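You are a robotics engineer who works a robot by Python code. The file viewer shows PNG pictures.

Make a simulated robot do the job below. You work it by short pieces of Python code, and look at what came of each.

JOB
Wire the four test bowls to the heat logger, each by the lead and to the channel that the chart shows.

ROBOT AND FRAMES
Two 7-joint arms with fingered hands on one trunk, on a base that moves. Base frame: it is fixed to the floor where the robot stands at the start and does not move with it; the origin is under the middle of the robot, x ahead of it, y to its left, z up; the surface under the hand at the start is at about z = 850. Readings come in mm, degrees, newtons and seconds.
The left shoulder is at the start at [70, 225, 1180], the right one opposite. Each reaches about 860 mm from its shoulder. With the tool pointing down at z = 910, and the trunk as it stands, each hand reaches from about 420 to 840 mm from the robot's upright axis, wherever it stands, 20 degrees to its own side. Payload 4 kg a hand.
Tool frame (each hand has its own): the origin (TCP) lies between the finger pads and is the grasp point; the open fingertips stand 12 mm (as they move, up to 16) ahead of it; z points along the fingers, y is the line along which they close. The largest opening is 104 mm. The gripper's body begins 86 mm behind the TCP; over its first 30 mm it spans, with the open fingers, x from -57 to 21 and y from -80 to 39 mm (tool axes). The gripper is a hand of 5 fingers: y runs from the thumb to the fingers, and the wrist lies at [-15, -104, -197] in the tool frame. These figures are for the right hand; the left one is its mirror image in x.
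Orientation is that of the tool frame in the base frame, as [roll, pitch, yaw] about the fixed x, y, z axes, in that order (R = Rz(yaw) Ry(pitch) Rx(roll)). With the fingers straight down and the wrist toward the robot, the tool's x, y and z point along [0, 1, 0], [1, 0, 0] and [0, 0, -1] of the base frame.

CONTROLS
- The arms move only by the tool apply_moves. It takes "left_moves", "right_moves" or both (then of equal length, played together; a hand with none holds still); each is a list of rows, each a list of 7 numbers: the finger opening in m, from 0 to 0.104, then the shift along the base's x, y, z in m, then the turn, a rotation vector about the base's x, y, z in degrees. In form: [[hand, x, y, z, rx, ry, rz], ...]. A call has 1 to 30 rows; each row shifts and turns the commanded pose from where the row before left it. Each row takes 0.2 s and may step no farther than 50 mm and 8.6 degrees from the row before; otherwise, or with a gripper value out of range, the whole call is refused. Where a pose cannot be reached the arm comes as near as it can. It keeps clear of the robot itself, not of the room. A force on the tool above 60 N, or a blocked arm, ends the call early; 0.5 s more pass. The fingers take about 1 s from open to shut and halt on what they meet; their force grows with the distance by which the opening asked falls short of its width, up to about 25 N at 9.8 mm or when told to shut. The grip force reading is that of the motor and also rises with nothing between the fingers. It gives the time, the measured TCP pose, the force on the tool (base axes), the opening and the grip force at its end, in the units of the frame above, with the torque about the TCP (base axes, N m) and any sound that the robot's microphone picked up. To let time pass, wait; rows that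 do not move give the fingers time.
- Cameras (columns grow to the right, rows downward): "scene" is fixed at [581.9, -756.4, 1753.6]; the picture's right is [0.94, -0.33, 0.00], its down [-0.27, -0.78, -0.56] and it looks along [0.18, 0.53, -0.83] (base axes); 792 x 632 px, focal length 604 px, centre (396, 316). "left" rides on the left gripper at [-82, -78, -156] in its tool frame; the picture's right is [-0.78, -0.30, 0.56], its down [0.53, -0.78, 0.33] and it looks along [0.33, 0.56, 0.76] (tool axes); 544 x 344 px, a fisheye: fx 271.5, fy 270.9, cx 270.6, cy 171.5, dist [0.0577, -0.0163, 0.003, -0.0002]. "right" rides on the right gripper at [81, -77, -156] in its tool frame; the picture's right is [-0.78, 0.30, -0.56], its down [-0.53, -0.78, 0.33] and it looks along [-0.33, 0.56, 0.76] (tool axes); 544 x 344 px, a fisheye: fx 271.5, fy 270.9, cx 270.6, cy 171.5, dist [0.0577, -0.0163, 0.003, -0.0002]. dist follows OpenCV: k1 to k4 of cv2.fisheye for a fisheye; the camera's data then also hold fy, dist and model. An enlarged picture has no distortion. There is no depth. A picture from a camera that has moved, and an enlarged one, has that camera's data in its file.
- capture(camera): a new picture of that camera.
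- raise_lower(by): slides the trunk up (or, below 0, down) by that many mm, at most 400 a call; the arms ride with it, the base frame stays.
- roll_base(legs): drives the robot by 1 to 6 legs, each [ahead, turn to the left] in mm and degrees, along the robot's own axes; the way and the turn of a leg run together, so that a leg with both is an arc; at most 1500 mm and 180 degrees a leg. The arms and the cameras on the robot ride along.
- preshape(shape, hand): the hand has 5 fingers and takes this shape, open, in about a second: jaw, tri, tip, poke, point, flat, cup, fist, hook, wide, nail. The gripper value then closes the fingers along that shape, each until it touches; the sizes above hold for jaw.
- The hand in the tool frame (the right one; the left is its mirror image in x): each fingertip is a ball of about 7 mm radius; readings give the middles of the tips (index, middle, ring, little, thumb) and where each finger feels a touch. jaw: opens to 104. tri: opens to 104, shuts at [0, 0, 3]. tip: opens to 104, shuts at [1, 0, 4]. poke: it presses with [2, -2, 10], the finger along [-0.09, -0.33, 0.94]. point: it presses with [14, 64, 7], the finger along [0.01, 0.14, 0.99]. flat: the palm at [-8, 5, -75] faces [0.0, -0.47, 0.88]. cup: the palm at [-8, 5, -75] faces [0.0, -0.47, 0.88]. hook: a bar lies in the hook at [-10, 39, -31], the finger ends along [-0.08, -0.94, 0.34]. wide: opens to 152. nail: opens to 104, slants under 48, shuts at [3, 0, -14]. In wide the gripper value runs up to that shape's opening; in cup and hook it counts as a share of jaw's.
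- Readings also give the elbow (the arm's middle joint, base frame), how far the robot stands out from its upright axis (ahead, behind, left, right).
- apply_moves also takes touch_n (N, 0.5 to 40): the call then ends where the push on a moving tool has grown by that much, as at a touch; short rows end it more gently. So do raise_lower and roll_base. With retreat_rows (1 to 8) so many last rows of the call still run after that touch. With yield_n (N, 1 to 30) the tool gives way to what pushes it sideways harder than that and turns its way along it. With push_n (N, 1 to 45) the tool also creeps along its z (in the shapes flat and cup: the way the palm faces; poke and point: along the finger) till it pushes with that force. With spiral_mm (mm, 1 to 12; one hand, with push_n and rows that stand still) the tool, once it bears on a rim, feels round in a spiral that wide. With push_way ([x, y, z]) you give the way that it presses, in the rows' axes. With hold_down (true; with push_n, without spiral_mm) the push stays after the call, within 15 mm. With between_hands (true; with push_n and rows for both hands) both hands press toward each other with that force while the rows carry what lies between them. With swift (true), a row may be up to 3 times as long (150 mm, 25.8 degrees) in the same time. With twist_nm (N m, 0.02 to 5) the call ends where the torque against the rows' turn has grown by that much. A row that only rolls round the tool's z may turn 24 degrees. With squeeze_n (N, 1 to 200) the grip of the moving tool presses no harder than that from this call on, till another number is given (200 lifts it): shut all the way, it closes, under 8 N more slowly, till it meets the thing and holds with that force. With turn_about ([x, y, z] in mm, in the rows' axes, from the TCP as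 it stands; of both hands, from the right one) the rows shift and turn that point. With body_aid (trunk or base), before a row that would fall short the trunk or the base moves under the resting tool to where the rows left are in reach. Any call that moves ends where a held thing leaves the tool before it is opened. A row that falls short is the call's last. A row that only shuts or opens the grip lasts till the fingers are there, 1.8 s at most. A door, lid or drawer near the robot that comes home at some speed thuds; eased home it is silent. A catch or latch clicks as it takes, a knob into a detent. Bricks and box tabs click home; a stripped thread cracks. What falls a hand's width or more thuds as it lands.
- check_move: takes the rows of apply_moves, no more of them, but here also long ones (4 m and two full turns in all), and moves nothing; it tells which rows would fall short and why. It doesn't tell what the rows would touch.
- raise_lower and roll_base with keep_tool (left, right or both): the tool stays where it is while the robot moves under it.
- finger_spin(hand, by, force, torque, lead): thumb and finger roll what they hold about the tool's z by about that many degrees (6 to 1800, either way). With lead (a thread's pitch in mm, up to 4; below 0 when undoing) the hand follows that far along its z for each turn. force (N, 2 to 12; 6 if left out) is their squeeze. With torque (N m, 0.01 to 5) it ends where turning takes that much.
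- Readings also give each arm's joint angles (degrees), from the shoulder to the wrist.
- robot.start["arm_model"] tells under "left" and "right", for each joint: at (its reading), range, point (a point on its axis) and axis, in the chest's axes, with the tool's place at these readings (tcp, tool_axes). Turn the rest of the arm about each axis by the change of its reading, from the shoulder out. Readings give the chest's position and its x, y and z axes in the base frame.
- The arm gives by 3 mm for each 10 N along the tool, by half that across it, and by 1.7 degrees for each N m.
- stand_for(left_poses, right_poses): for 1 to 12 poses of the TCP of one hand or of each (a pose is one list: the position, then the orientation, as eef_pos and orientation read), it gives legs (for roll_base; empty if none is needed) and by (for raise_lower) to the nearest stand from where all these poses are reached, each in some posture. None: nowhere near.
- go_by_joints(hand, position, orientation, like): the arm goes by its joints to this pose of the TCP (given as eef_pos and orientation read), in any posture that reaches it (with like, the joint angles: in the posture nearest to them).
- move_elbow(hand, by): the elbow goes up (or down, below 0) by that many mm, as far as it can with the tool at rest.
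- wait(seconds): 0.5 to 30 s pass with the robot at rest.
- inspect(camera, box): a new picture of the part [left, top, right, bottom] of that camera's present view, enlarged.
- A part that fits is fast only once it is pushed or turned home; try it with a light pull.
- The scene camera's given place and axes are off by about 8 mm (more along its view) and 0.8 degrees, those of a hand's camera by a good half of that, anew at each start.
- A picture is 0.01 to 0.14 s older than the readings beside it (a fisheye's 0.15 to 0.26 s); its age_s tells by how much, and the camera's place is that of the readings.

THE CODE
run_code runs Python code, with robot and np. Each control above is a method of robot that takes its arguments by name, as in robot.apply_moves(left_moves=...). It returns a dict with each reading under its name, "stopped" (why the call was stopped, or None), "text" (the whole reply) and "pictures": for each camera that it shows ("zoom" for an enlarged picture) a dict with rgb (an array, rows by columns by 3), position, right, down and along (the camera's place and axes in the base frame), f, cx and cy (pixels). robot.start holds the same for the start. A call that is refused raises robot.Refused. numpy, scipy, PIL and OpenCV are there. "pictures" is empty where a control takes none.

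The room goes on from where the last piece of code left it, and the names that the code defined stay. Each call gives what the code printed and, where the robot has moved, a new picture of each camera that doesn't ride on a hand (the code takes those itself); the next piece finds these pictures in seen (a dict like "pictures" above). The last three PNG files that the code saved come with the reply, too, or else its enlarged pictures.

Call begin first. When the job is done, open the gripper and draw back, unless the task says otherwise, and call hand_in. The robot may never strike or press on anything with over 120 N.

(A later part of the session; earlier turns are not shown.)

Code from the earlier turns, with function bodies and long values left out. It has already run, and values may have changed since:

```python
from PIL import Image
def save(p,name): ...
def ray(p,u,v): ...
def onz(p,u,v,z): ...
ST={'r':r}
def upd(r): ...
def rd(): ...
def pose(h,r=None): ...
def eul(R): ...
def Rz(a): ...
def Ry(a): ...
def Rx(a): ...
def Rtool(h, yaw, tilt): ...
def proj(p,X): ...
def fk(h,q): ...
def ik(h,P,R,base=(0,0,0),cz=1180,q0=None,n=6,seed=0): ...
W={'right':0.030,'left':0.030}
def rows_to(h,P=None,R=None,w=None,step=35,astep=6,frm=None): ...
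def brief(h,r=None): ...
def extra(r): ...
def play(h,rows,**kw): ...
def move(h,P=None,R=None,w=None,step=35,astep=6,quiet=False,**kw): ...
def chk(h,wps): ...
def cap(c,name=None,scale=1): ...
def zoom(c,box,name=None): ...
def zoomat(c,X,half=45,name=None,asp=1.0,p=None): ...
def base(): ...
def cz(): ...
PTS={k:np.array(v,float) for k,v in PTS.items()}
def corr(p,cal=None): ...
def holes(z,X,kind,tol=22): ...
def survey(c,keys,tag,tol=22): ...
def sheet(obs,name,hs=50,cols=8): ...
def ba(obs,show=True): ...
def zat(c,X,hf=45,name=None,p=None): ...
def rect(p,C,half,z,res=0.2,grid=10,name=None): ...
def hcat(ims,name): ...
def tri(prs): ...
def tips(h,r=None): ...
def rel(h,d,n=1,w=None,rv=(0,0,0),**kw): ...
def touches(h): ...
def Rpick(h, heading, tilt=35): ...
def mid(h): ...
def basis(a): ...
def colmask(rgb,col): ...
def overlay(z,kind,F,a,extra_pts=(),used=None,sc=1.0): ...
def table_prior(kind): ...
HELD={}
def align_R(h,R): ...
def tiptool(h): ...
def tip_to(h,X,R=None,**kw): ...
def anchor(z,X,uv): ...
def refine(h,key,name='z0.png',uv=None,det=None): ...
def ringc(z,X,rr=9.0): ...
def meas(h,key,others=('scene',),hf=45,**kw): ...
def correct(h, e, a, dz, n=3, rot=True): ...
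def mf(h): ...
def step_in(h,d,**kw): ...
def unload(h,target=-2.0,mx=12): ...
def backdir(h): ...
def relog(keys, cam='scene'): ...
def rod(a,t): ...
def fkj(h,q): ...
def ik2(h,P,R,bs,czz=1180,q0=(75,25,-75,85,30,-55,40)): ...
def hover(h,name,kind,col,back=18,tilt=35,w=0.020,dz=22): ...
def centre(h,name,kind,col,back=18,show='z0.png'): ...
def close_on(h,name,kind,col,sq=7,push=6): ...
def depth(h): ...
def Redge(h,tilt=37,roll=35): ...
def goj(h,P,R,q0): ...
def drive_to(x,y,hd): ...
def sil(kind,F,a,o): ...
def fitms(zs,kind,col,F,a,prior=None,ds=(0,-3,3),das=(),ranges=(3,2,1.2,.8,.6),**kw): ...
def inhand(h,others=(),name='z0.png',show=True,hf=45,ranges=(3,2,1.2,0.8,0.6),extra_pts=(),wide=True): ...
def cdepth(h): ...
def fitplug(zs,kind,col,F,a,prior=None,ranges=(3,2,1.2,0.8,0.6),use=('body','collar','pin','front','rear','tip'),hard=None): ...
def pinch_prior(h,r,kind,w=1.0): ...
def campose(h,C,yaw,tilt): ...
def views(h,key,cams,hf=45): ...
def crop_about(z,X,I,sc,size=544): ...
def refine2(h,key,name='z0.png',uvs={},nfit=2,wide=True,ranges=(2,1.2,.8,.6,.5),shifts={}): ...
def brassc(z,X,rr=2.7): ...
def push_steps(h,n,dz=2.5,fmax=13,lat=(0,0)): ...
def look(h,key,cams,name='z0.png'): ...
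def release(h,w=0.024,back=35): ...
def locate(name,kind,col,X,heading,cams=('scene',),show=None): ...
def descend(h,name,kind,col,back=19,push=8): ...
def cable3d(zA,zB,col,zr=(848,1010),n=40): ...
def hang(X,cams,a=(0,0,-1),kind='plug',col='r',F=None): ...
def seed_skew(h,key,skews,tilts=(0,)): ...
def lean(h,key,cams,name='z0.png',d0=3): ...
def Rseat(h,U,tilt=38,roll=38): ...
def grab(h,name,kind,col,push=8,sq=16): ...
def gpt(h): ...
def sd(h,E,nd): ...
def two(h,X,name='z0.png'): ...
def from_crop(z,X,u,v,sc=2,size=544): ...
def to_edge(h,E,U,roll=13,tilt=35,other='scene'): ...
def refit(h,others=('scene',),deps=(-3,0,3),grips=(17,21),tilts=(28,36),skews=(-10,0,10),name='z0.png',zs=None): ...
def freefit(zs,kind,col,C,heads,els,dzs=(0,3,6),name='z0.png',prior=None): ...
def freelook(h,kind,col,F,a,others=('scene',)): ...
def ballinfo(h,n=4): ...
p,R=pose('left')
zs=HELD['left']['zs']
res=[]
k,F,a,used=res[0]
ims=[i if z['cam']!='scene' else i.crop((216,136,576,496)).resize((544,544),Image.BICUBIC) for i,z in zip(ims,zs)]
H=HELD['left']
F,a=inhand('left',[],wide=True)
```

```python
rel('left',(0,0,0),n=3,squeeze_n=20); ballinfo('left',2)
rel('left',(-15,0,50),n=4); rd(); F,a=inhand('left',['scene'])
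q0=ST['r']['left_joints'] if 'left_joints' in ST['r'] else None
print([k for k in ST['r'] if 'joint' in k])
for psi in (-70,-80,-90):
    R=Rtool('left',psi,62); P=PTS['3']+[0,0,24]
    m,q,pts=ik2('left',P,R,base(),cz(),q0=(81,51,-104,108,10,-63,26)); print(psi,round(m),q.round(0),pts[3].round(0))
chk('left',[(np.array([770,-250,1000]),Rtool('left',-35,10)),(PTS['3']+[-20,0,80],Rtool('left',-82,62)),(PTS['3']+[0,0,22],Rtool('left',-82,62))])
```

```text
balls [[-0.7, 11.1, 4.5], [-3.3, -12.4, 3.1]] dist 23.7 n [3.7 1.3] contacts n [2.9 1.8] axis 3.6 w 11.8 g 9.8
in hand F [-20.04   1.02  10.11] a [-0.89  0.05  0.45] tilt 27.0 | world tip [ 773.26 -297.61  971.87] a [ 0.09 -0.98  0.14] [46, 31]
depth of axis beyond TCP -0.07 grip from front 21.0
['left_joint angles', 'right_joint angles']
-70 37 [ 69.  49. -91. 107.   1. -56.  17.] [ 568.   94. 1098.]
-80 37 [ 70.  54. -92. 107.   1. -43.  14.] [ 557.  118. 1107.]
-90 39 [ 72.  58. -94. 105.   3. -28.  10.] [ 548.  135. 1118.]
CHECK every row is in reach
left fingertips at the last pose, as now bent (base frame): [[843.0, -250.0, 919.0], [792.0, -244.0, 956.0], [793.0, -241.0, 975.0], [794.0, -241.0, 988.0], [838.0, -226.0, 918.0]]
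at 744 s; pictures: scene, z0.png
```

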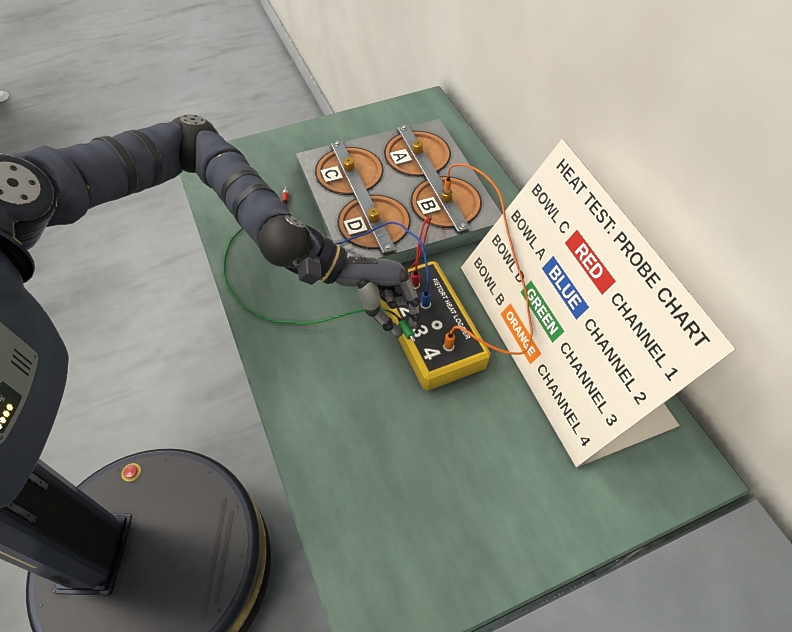

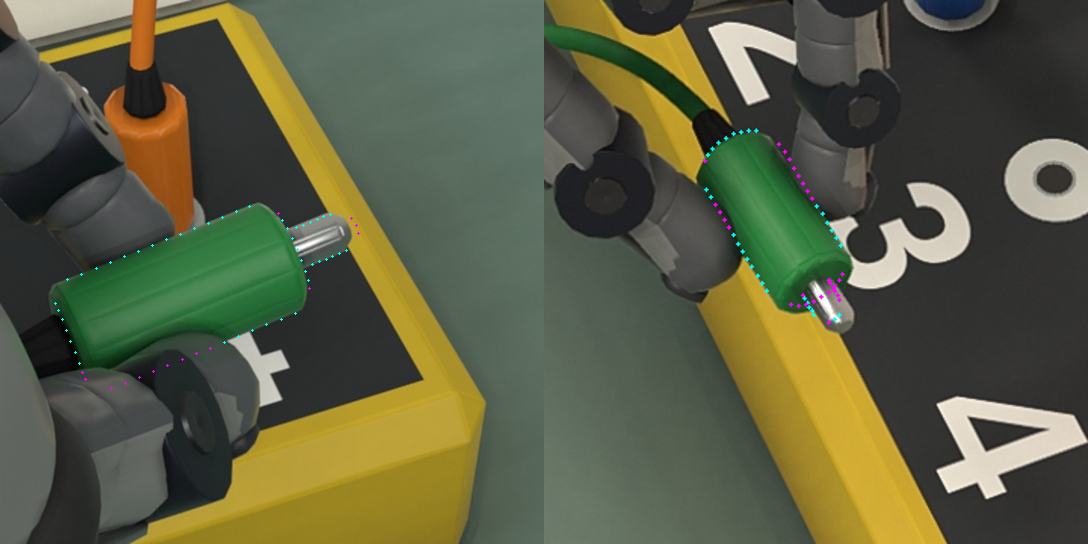

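```python
move('left',np.array([770,-250,1000]),Rtool('left',-35,10),astep=5,quiet=True); cdepth('left')
move('left',PTS['3']+[-25,0,85],Rtool('left',-80,62),astep=5,quiet=True); cdepth('left')
Pc,Rc=campose('right',(700,-560,1015),115,50)
move('right',Pc+[0,-60,40],Rc,quiet=True); move('right',Pc,Rc); rd()
F,a=inhand('left',['right'])
```

```text
contacts [[-1.2, 5.8, 4.8], None, None, None, [-1.2, -7.4, 2.5]] [3.7, 1.7] g 9.4 w 9.6
contacts [[-1.0, 5.3, 3.9], None, None, None, [-1.0, -7.7, 3.5]] [3.0, 2.7] g 9.4 w 9.6
right pos [821.9, -415.8, 975.3] ori [179.3, 49.8, -155.7] F [0.9, 0.6, 0.4] w 27.5 g 0.1 q [75.0, 6.0, -64.0, 40.0, 116.0, -66.0, -133.0] elb [431.0, -608.0, 1107.0] stop None
   err 2.5 0.5
in hand F [-18.42   1.69  13.23] a [-0.87  0.09  0.49] tilt 29.6 | world tip [ 817.02 -241.11  952.36] a [ 0.04 -0.08 -1.  ] [34, 17]
depth of axis beyond TCP 2.38 grip from front 21.0
at 755 s; pictures: scene, z0.png
```

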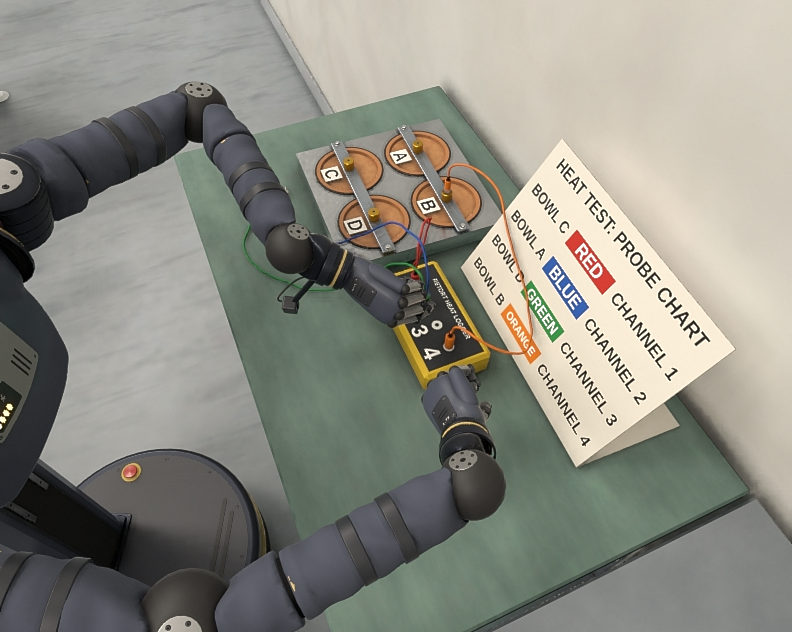

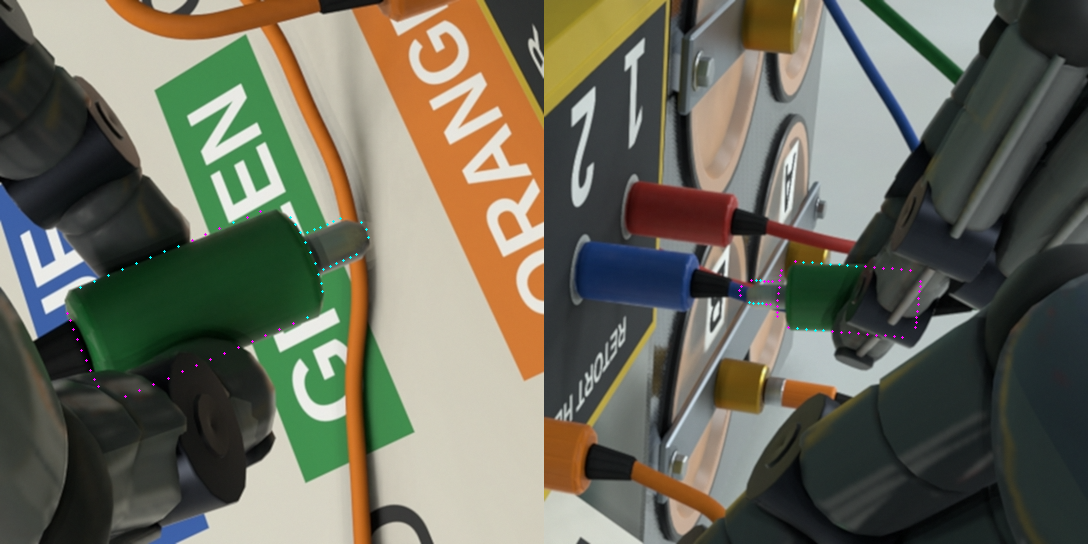

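```python
tip_to('left',PTS['3']+[0,0,38],step=12,quiet=True)
tip_to('left',PTS['3']+[0,0,12],step=7,touch_n=2); rd(); cdepth('left')
views('left','3',['left','right']); seed_skew('left','3',(-6,0,6),(-4,0,4)); e,a=refine2('left','3')
```

```text
left pos [836.3, -242.2, 942.5] ori [-170.0, -60.2, 1.1] F [0.6, -0.5, -1.8] w 12.2 g 9.0 q [71.0, 54.0, -88.0, 108.0, 13.0, -47.0, 1.0] elb [560.0, 114.0, 1114.0] stop None
   err 2.0 0.2
contacts [[-1.2, 6.6, 3.1], None, None, None, [-2.2, -7.7, 3.2]] [2.1, 1.7] g 9.3 w 12.2
seed 54 [-17.77   0.2   12.73] [-0.83  0.1   0.55]
anchor left [353.8 239.3] 71.1 [-0.46 -0.78 -0.91]
anchor right [225.  269.4] 66.5 [-0.29 -0.31 -1.25]
tip-hole [-0.94 -1.2  11.29] a [ 0.03  0.01 -1.  ] [32, 22]
depth of axis beyond TCP 1.39 grip from front 20.2
at 758 s; pictures: scene, z0.png
```

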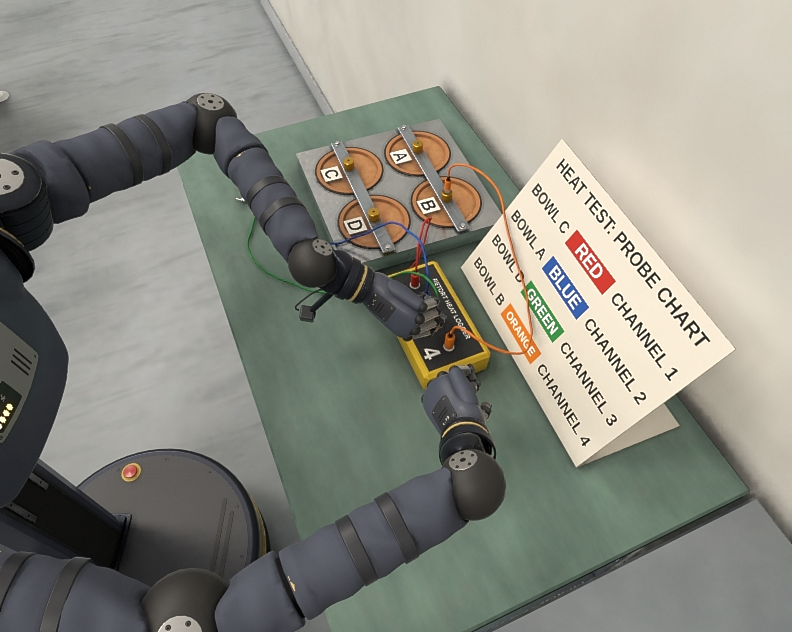

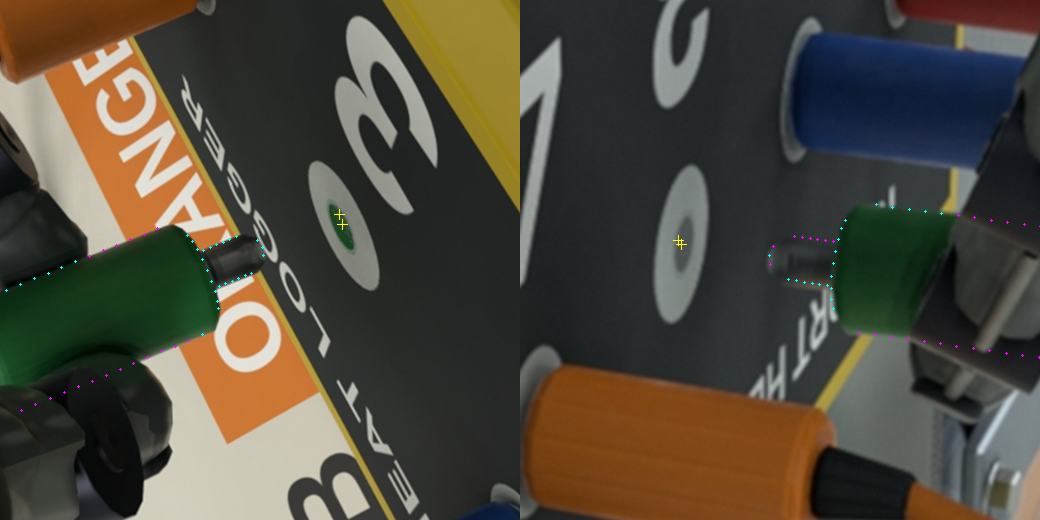

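```python
correct('left',e,a,-(e[2]-3),rot=False); rd(); cdepth('left'); print(mf('left')); views('left','3',['left','right']); e,a=refine2('left','3')
```

```text
contacts [[-1.1, 5.7, 2.5], None, None, None, [-2.1, -7.8, 2.8]] [1.6, 1.3] g 9.1 w 12.2
[-0.17  0.01 -0.09]
anchor left [334.2 233.3] 59.3 [-0.1  -0.97  0.45]
anchor right [237.5 275.7] 57.3 [-0.18 -0.35 -1.24]
tip-hole [ 0.77 -0.1   3.76] a [ 0.07 -0.01 -1.  ] [35, 22]
depth of axis beyond TCP 0.92 grip from front 21.0
at 760 s; pictures: scene, z0.png
```

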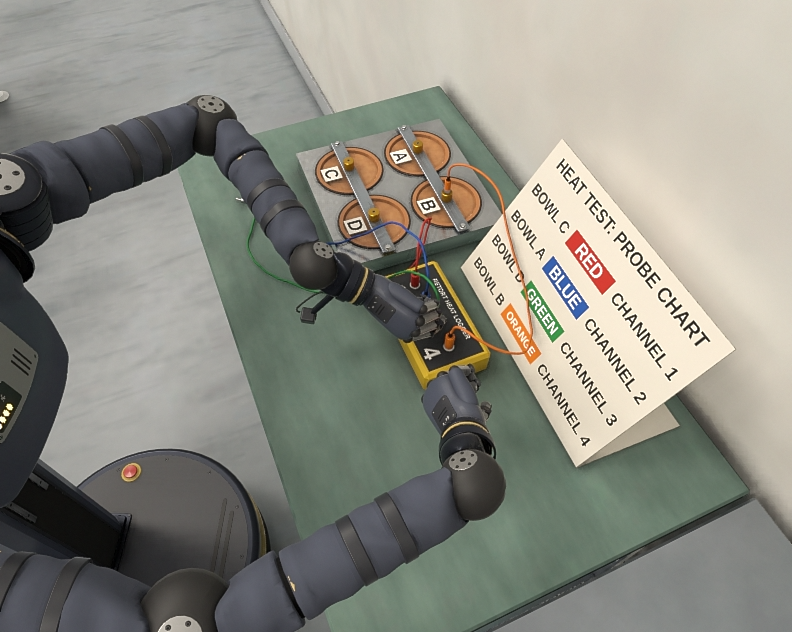

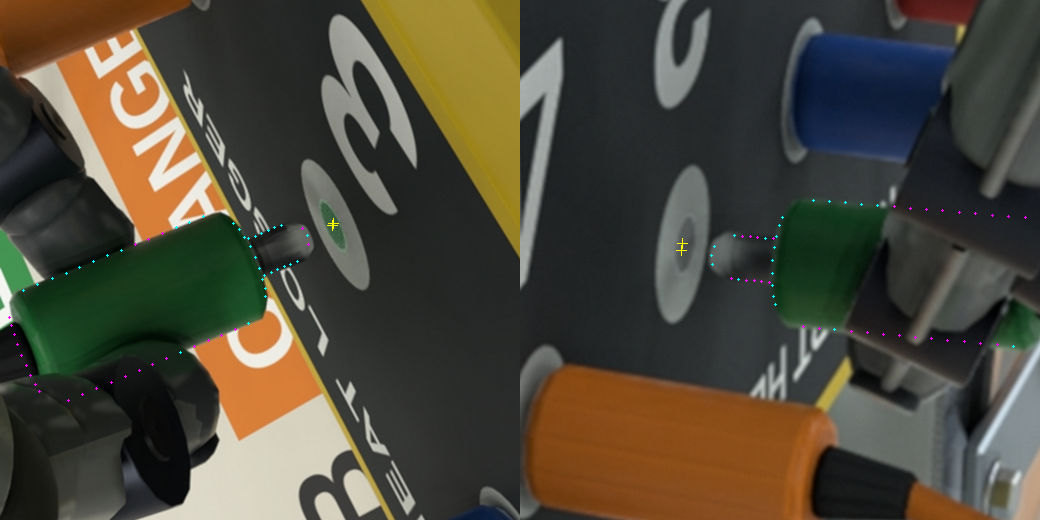

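```python
a_=np.array([0.035,0,-1.]); a_/=np.linalg.norm(a_)
correct('left',e,a_,-0.7,n=1,rot=True)
p0=pose('left')[0].copy()
r=rel('left',(0,0,-7),n=7,touch_n=3)
print(pose('left')[0]-p0, mf('left'))
cdepth('left')
look('left','3',['left','right'])
```

```text
>> stopped in row 7 (left hand): the force on the tool changed by as much as was asked; the commanded pose now lies on the row's line, as far along as the tool got
STOPPED stopped in row 7 (left hand): the force on the tool changed by as much as was asked; the commanded pose now lies on the row's line, as far along as the tool got
[-0.8 -2.4 -6.2] [ 1.4 -2.1  1.6]
contacts [[-3.9, 7.8, 4.2], None, None, None, [-2.1, -7.4, 3.5]] [1.4, 1.8] g 17.1 w 10.2
at 763 s; pictures: scene, z0.png
```

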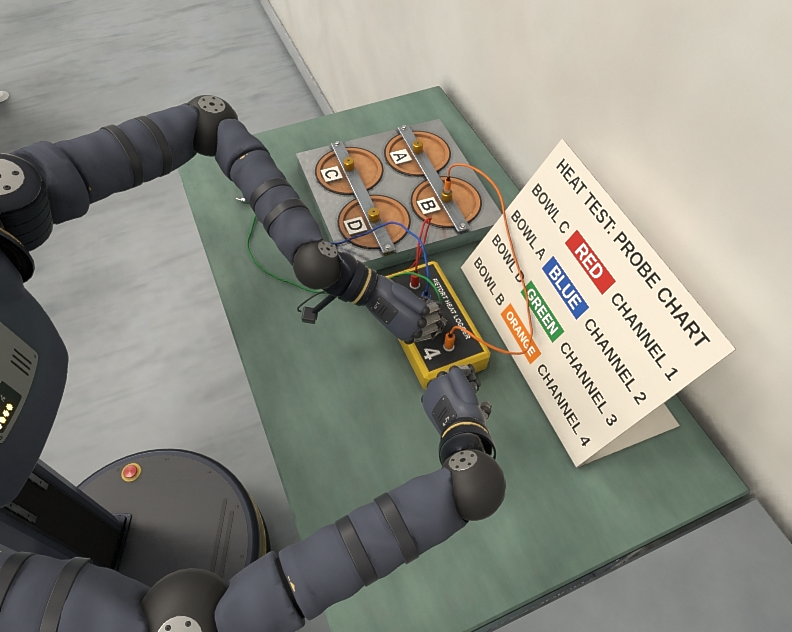

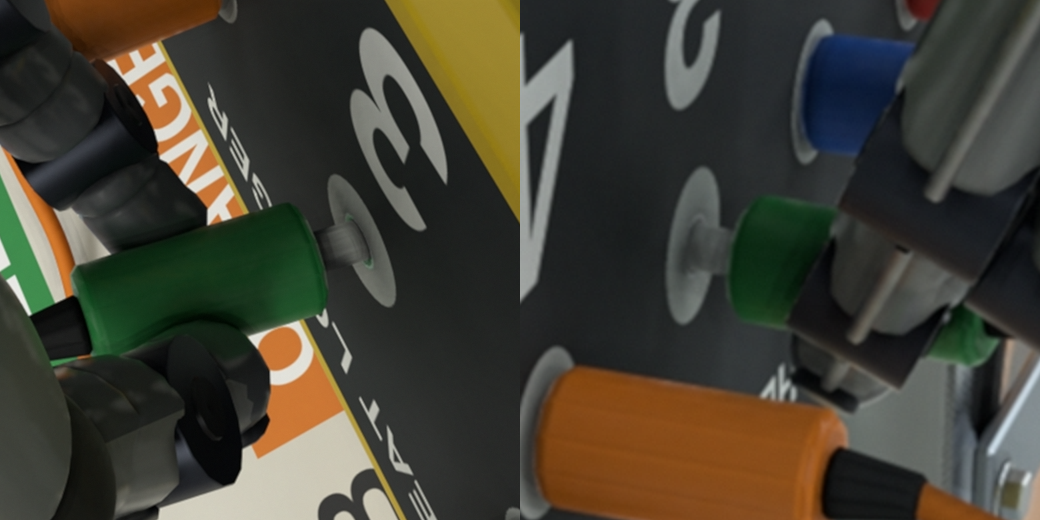

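```python
rel('left',(0,0,0),n=3); print(mf('left'),pose('left')[0]); cdepth('left')
F,a=lean('left','3',['left','right'],d0=2)
```

```text
[ 0.05 -0.7   1.62] [ 837.4 -238.8  927.5]
contacts [[-1.5, 7.3, 3.7], None, None, None, [-2.3, -8.0, 3.4]] [2.3, 1.6] g 9.1 w 11.4
gap 6.97 a [ 0.01  0.02 -1.  ] 58
at 764 s; pictures: scene, z0.png
```

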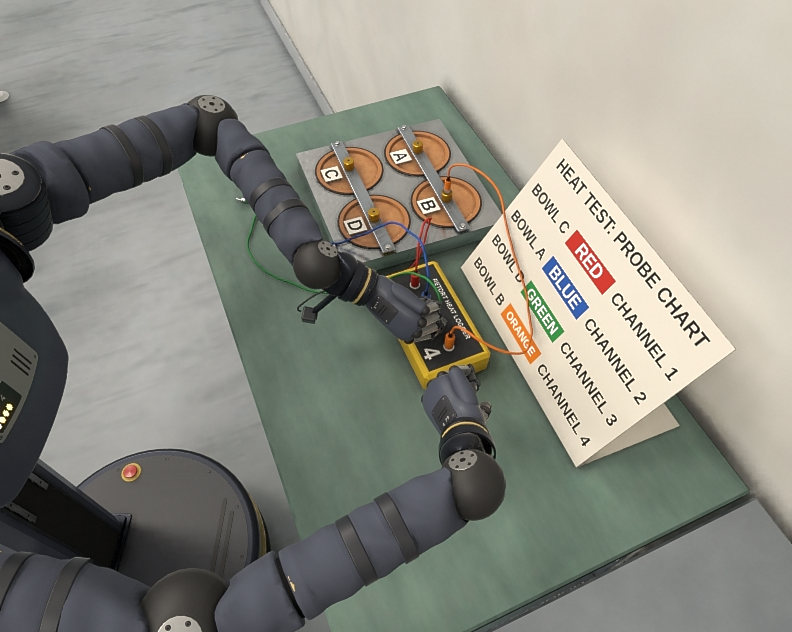

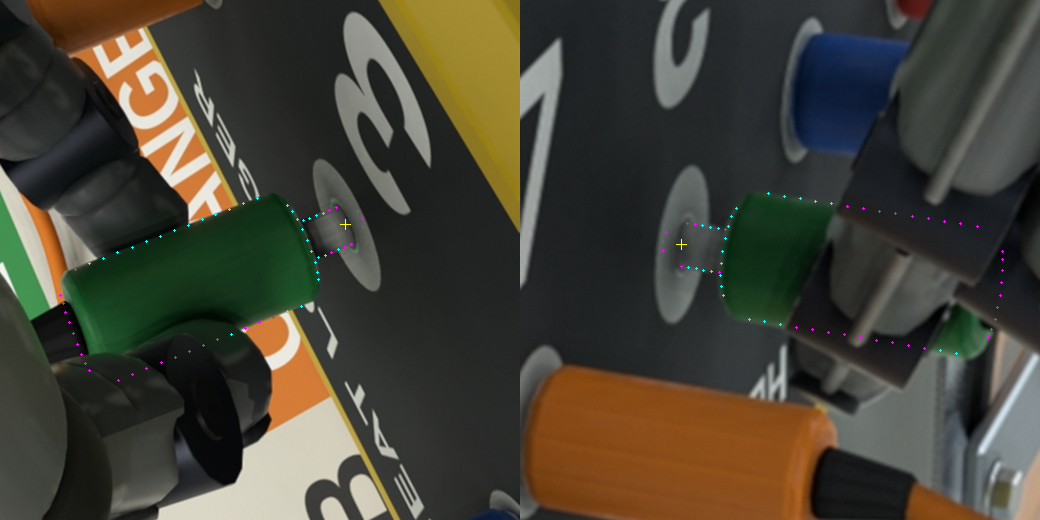

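```python
push_steps('left',6,dz=2.2,fmax=12)
cdepth('left')
F,a=lean('left','3',['left','right'],d0=5)
```

```text
z [ 837.  -240.4  926.8] F [ 0.11 -0.67  2.92] w 10.9 g 19.8
z [ 836.6 -240.6  925.7] F [-0.08 -0.24  4.98] w 10.8 g 20.0
z [ 837.1 -241.3  925.1] F [-0.04  0.09  6.67] w 10.9 g 20.4
z [ 837.2 -240.4  925.1] F [ 0.03 -0.53  9.62] w 11.1 g 19.8
z [ 837.1 -240.2  924.7] F [ 0.44 -0.02 10.72] w 11.0 g 19.8
  >> heard: snap
z [ 836.6 -240.1  920.5] F [0.79 0.93 9.24] w 10.4 g 19.9
contacts [[-0.9, 6.9, 3.3], None, None, None, [-2.4, -7.7, 2.9]] [2.3, 1.1] g 19.9 w 10.4
gap 0.58 a [ 0.1   0.01 -0.99] 30
at 771 s; pictures: scene, z0.png
```

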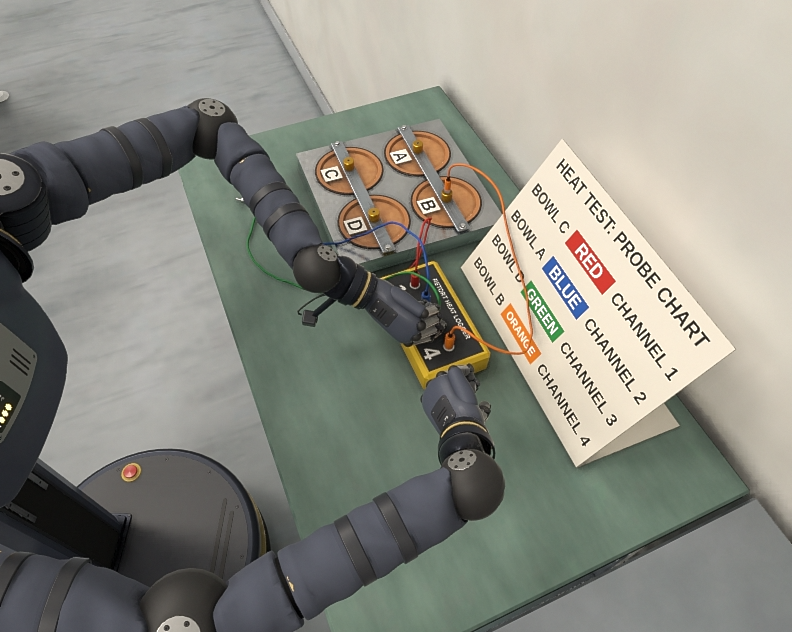

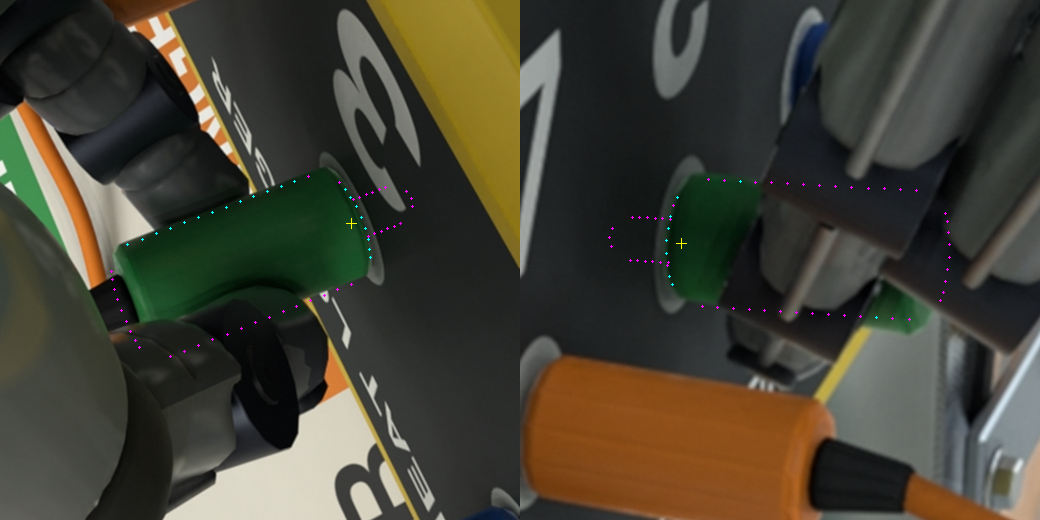

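```python
step_in('left',(0,0.5,-1.8)); 
if mf('left')[2]<11.5: step_in('left',(0,0,-1.5))
cdepth('left')
release('left',w=0.024)
look('left','3',['left','right'])
```

```text
z [ 836.6 -240.1  920.3] F [ 0.44  0.91 10.67] w 10.4 g 19.9
z [ 836.7 -241.   918.7] F [ 0.56  1.19 13.11] w 10.4 g 19.7
contacts [[-1.3, 7.1, 2.6], None, None, None, [-1.0, -8.1, 1.9]] [1.5, 1.0] g 19.7 w 10.4
left pos [836.7, -241.3, 918.4] ori [-169.8, -58.1, 0.9] F [0.49, 0.27, 1.31] w 24.2 g 0.1 q [69.0, 53.0, -88.0, 106.0, 14.0, -45.0, 1.0] elb [562.0, 111.0, 1106.0] stop None
left pos [803.0, -248.0, 924.3] ori [-169.8, -58.1, 0.9] F [-0.11, 0.15, 0.44] w 24.2 g 0.1 q [68.0, 53.0, -87.0, 113.0, 12.0, -51.0, 3.0] elb [558.0, 116.0, 1099.0] stop None
{}
at 777 s; pictures: scene, z0.png
```

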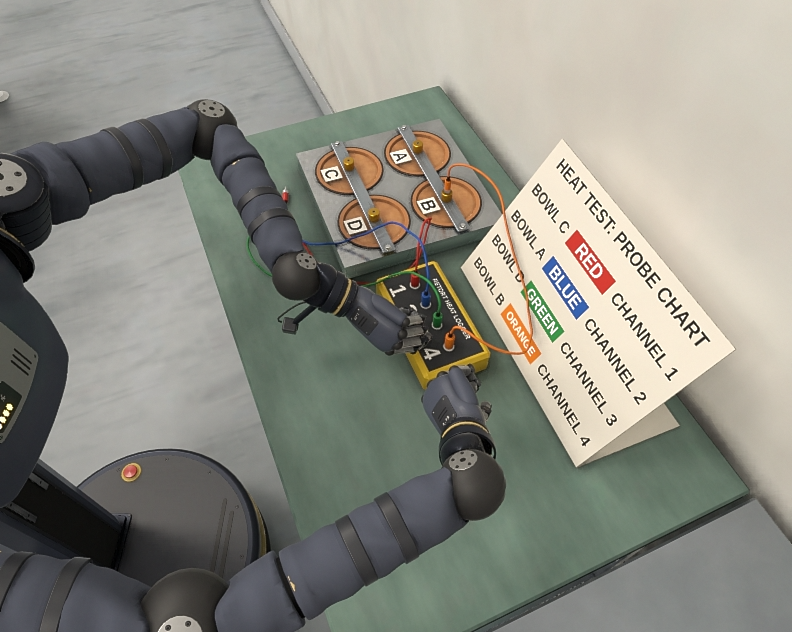

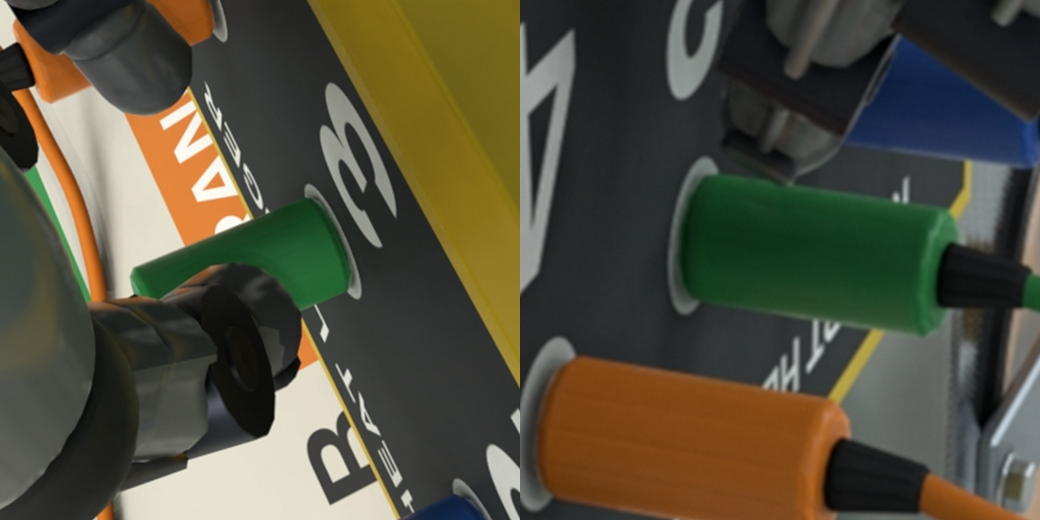

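```python
rel('left',(-40,-25,5),n=3); rd()
ims=[]
for c in ('left','right'):
    pp=cap(c); row=[]
    for k in '1234':
        z=zat(c,PTS[k]+[0,0,5],22 if c=='left' else 16,p=pp); I=Image.fromarray(z['rgb']); s=min(I.size); I=I.crop(((I.size[0]-s)//2,(I.size[1]-s)//2,(I.size[0]+s)//2,(I.size[1]+s)//2)).resize((360,360),Image.BICUBIC); row.append(np.array(I))
    ims.append(np.hstack(row))
Image.fromarray(np.vstack(ims)).save('z0.png')
```

```text
at 779 s; pictures: scene, z0.png
```

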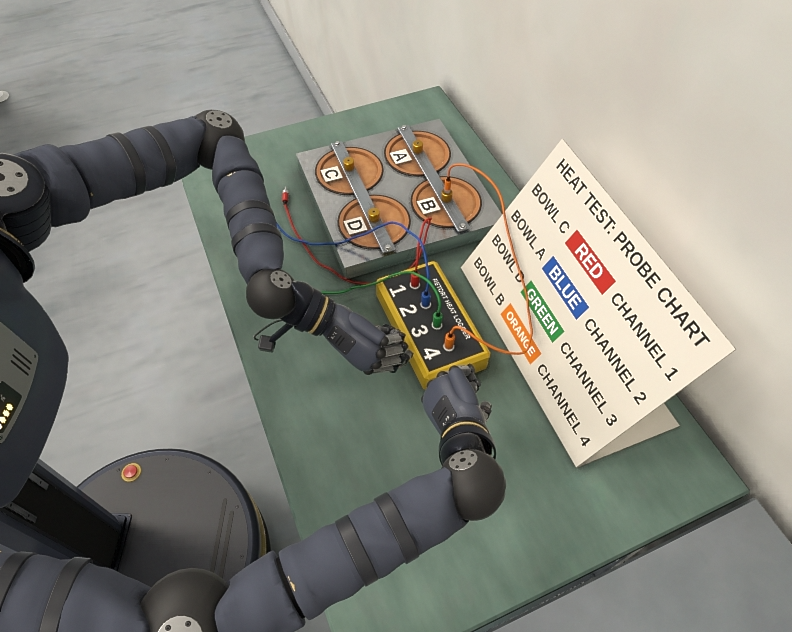

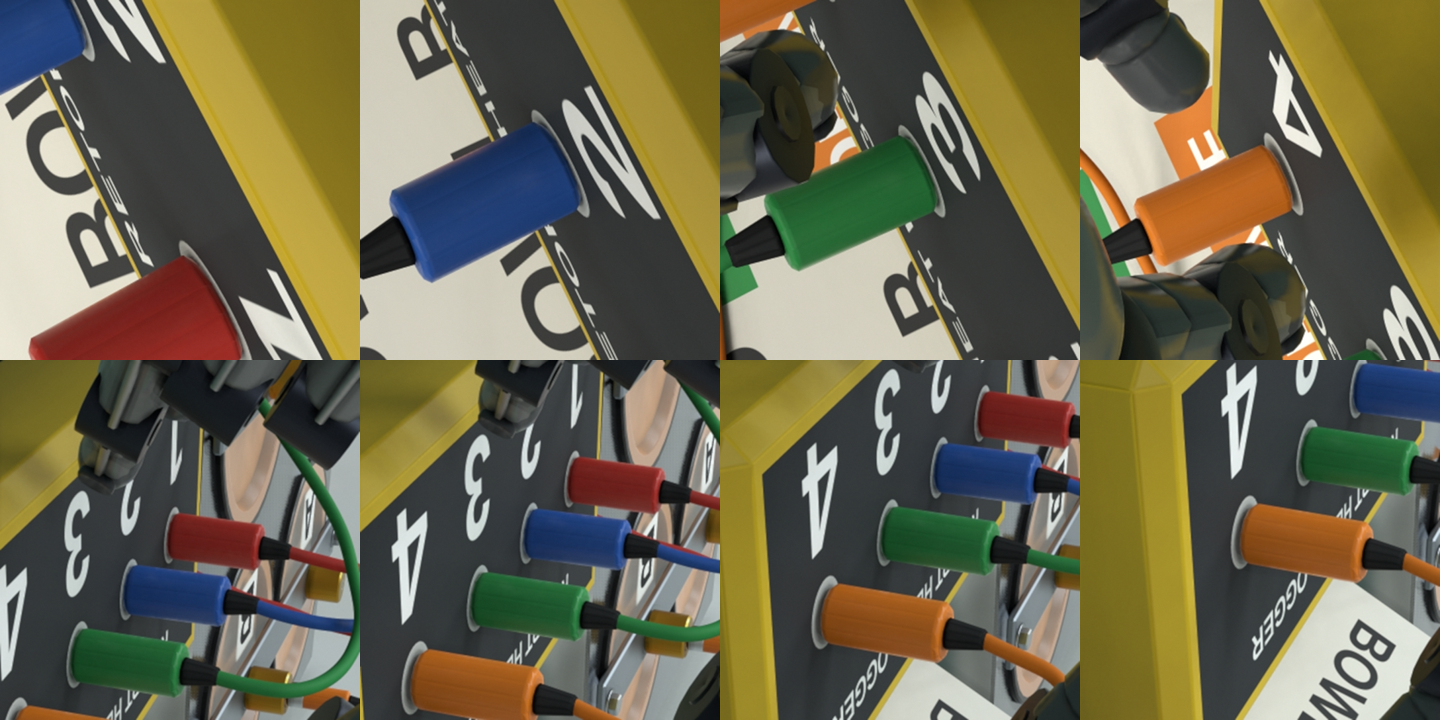

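```python
relog('1234') if False else None
R=Rtool('left',-82,58); W['left']=0.026
X4=PTS['4']+[-0.8,0,0]
Pg=X4+[0,0,21]
b=-R[:,2].copy(); b[2]=0; b/=np.linalg.norm(b)
move('left',Pg+b*30+[0,0,2],R,step=12,quiet=True,w=0.026); rd()
def standing(h,key,kind,col,cams,name='z0.png',X=None):
    X=PTS[key] if X is None else X; zs=[zat(c,X+[0,0,14],52 if c=='scene' else 45) for c in cams]; out=[]; ims=[]
    for z in zs:
        z=dict(z); z['zmin']=X[2]+.5; best=None
        for dx in (-2,0,2):
            for dy in (-2,0,2):
                F,a,used=fitplug([z],kind,col,X+[dx,dy,0.3],np.array([0,0,-1.]),lambda F,a:[(F[2]-X[2]-.3)/.1,a[0]/.01,a[1]/.01,(F[0]-X[0])/3,(F[1]-X[1])/3],ranges=(2.5,1.2,.7))
                if best is None or used[0].sum()>best[0]: best=(used[0].sum(),F,a,used)
        n,F,a,used=best; out.append(F); print(z['cam'],F,F-X,n); sc=1 if z['cam']==h else 2
        ims.append(crop_about(z,X+[0,0,12],overlay(z,kind,F,a,[X],used[0],sc=sc),sc,520))
    hcat(ims,name); return out
o=standing('left','4','plug','o',['left','right'],X=X4); print(pose('left')[0])
```

```text
left [ 845.05 -284.49  899.85] [3.55 1.13 0.27] 21
right [ 841.73 -284.41  899.91] [0.24 1.21 0.33] 29
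[ 810.5 -288.7  921. ]
at 781 s; pictures: scene, z0.png
```

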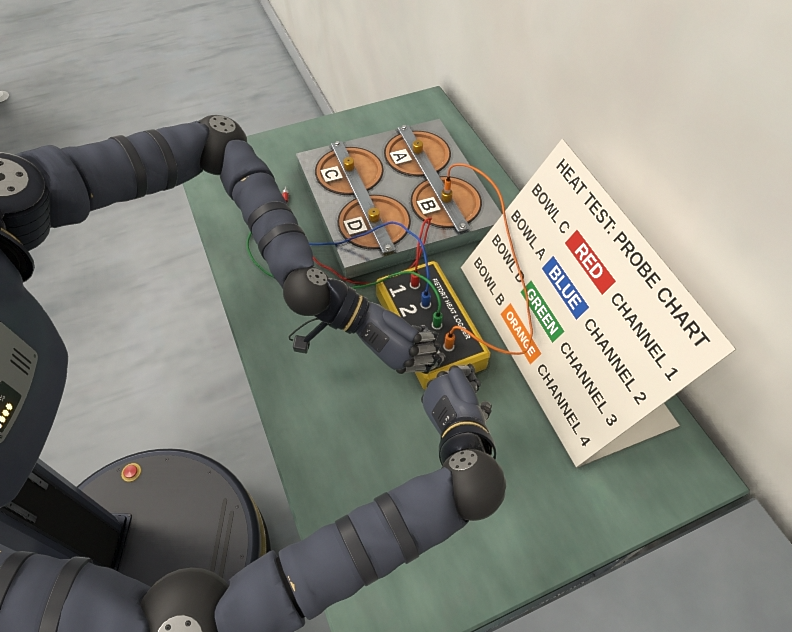

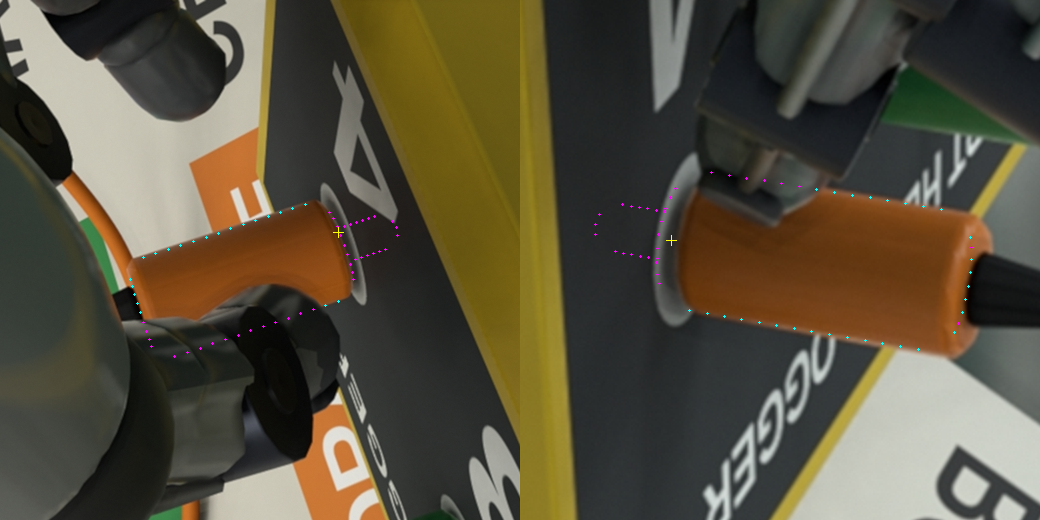

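```python
move('left',np.array([840.3,-285.8,922.5]),R,step=8,touch_n=2); print(touches('left'))
rel('left',(0,0,0),n=3,w=0.0,squeeze_n=6); HELD['left'].update(kind='plug',col='o'); HELD['left']['a']=R.T@np.array([0,0,-1.]); HELD['left']['F']=R.T@(X4-pose('left')[0]); print(mf('left')); ballinfo('left',3)
look('left','4',['left','right'])
```

```text
left pos [840.5, -286.5, 923.8] ori [-179.7, -58.3, 8.0] F [-0.8, -0.3, -1.1] w 25.8 g 0.1 q [67.0, 48.0, -85.0, 103.0, 10.0, -43.0, 5.0] elb [570.0, 85.0, 1087.0] stop None
   err 1.5 0.4
{}
[-0.07 -0.03  0.12]
balls [[-1.6, 10.9, 3.4], [0.0, -14.0, 3.4]] dist 25.0 n [2.  2.9] contacts n [1.9 2.4] axis 1.5 w 8.7 g 5.9
at 785 s; pictures: scene, z0.png
```

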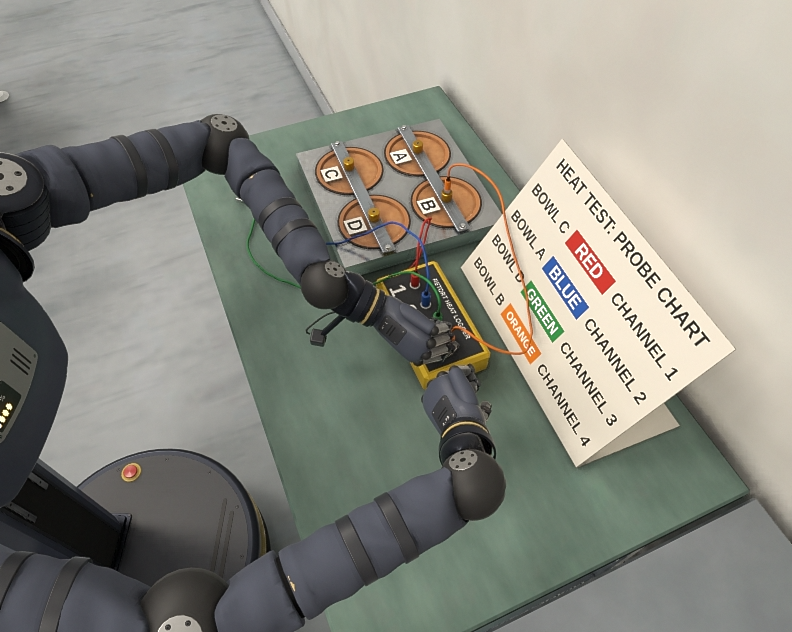

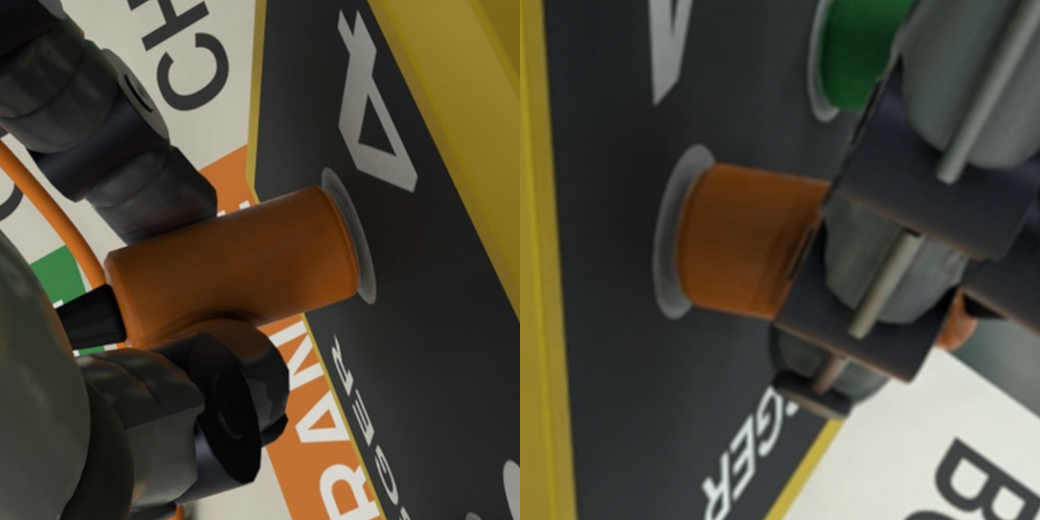

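```python
rel('left',(0,0,0),n=2,squeeze_n=18)
for i in range(9):
    r=step_in('left',(0,0,-2.2))
    if mf('left')[2]>12 or not r.get('left_touch'): break
cdepth('left')
look('left','4',['left','right'])
```

```text
z [ 841.8 -286.3  923.5] F [-0.4   0.51  1.47] w 9.5 g 18.2
z [ 840.6 -286.9  923. ] F [-0.27  0.16  4.69] w 9.6 g 18.3
z [ 840.  -288.2  921.7] F [ 0.23 -0.1   7.3 ] w 9.7 g 17.5
z [ 841.6 -287.4  920.3] F [-0.46  0.79 10.29] w 9.7 g 18.0
z [ 841.1 -287.4  920.1] F [-0.13  0.89 12.86] w 9.5 g 18.2
contacts [[-1.2, 6.9, 2.8], None, None, None, [1.8, -8.1, 3.5]] [1.7, 3.9] g 18.2 w 9.5
at 792 s; pictures: scene, z0.png
```

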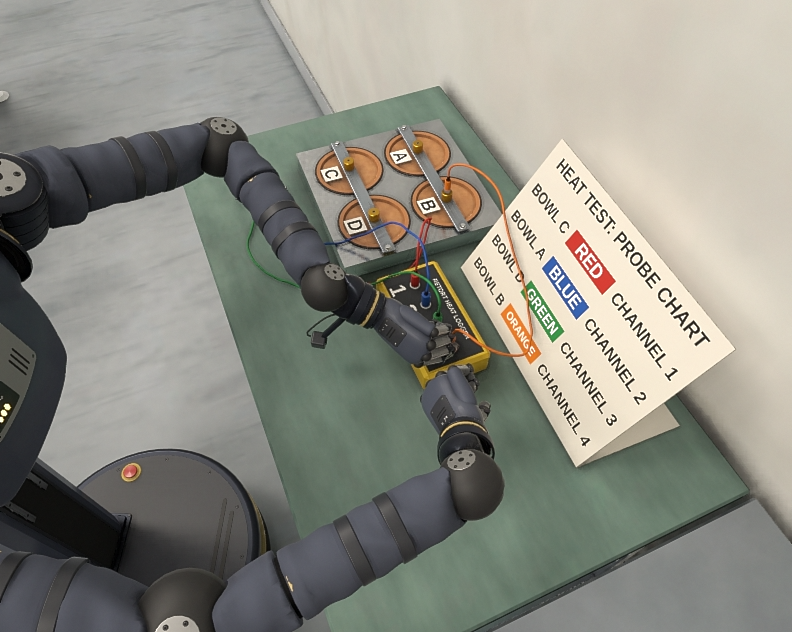

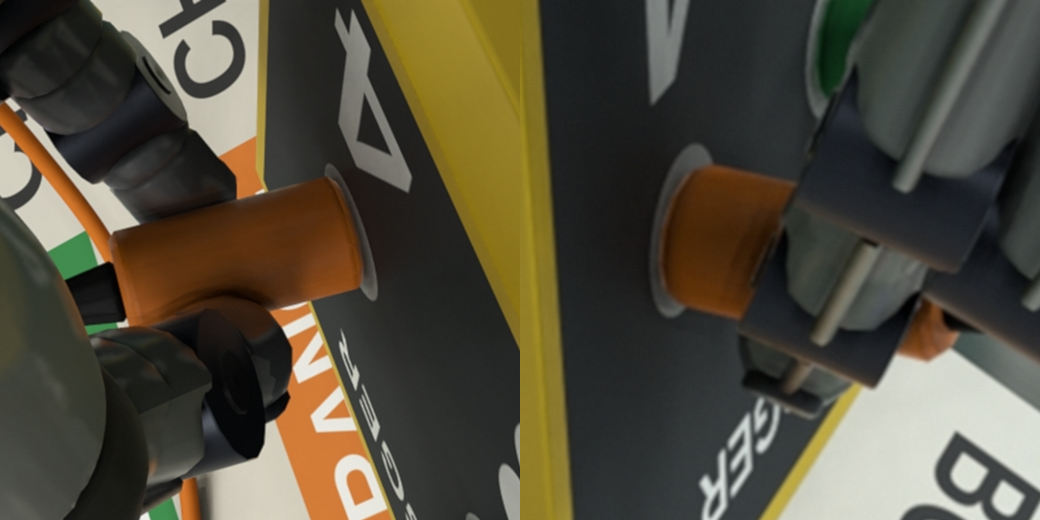

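```python
release('left',w=0.024)
look('left','4',['left','right'])
```

```text
left pos [841.3, -286.4, 920.4] ori [-179.8, -58.2, 8.1] F [-0.29, 0.56, 1.16] w 24.8 g 0.0 q [67.0, 47.0, -85.0, 102.0, 10.0, -43.0, 5.0] elb [570.0, 83.0, 1091.0] stop None
left pos [806.1, -291.3, 925.1] ori [-179.8, -58.2, 8.1] F [0.05, -0.03, 0.05] w 24.8 g 0.1 q [67.0, 48.0, -86.0, 109.0, 8.0, -49.0, 8.0] elb [568.0, 89.0, 1089.0] stop None
{}
at 796 s; pictures: scene, z0.png
```

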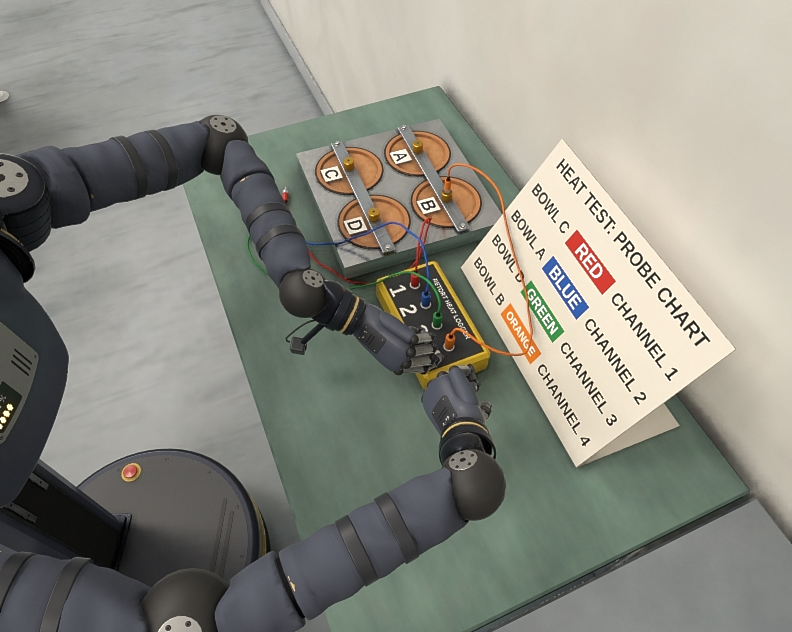

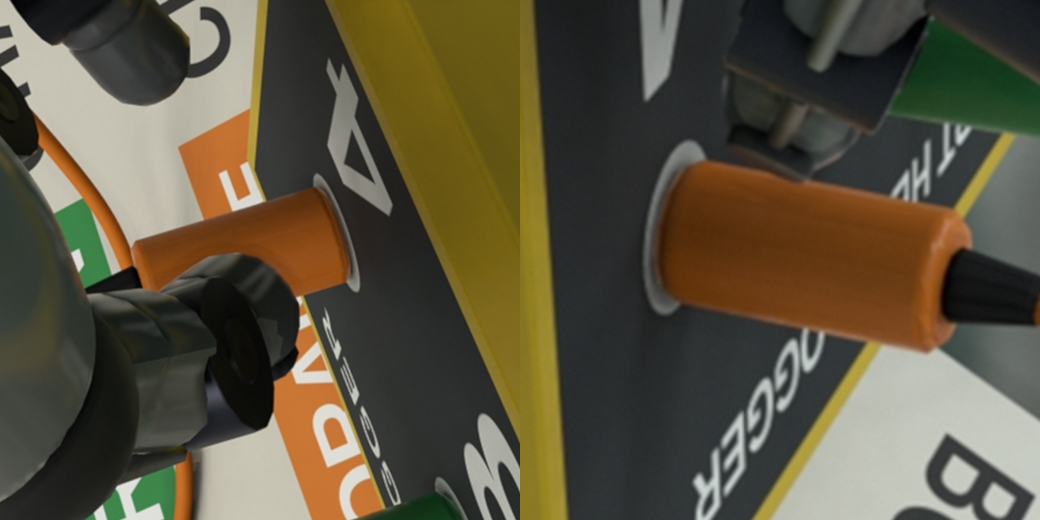

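```python
p,R=pose('right'); move('right',p+[10,-70,45],R,quiet=True); move('right',np.array([600,-640,1100]),Rtool('right',40,30))
p,R=pose('left'); move('left',p+[-60,-40,15],R,step=20,quiet=True); print(touches('left'))
move('left',p+[-80,-40,150],R,step=25,quiet=True)
chk('left',[(np.array([640,-100,1130]),Rtool('left',-40,30)),(np.array([520,150,1150]),Rtool('left',0,20))])
```

```text
right pos [596.6, -637.4, 1098.7] ori [-179.8, 29.8, 129.8] F [0.6, 0.2, -0.4] w 27.5 g 0.0 q [94.0, 60.0, -76.0, 115.0, 76.0, -65.0, -11.0] elb [211.0, -800.0, 1196.0] stop None
   err 4.5 0.4
{}
CHECK left hand would fall short: row 2 (row 2: joint 4 at its end (1 is at the shoulder); short by 210.0 mm and 30.0 degrees; another posture of the arm reaches the last pose; with body_aid the robot looks for a place from which the rows are in reach)
left fingertips at the last pose, as now bent (base frame): [[539.0, 151.0, 1148.0], [516.0, 141.0, 1200.0], [513.0, 154.0, 1213.0], [511.0, 162.0, 1222.0], [500.0, 150.0, 1149.0]]
at 803 s; pictures: scene
```

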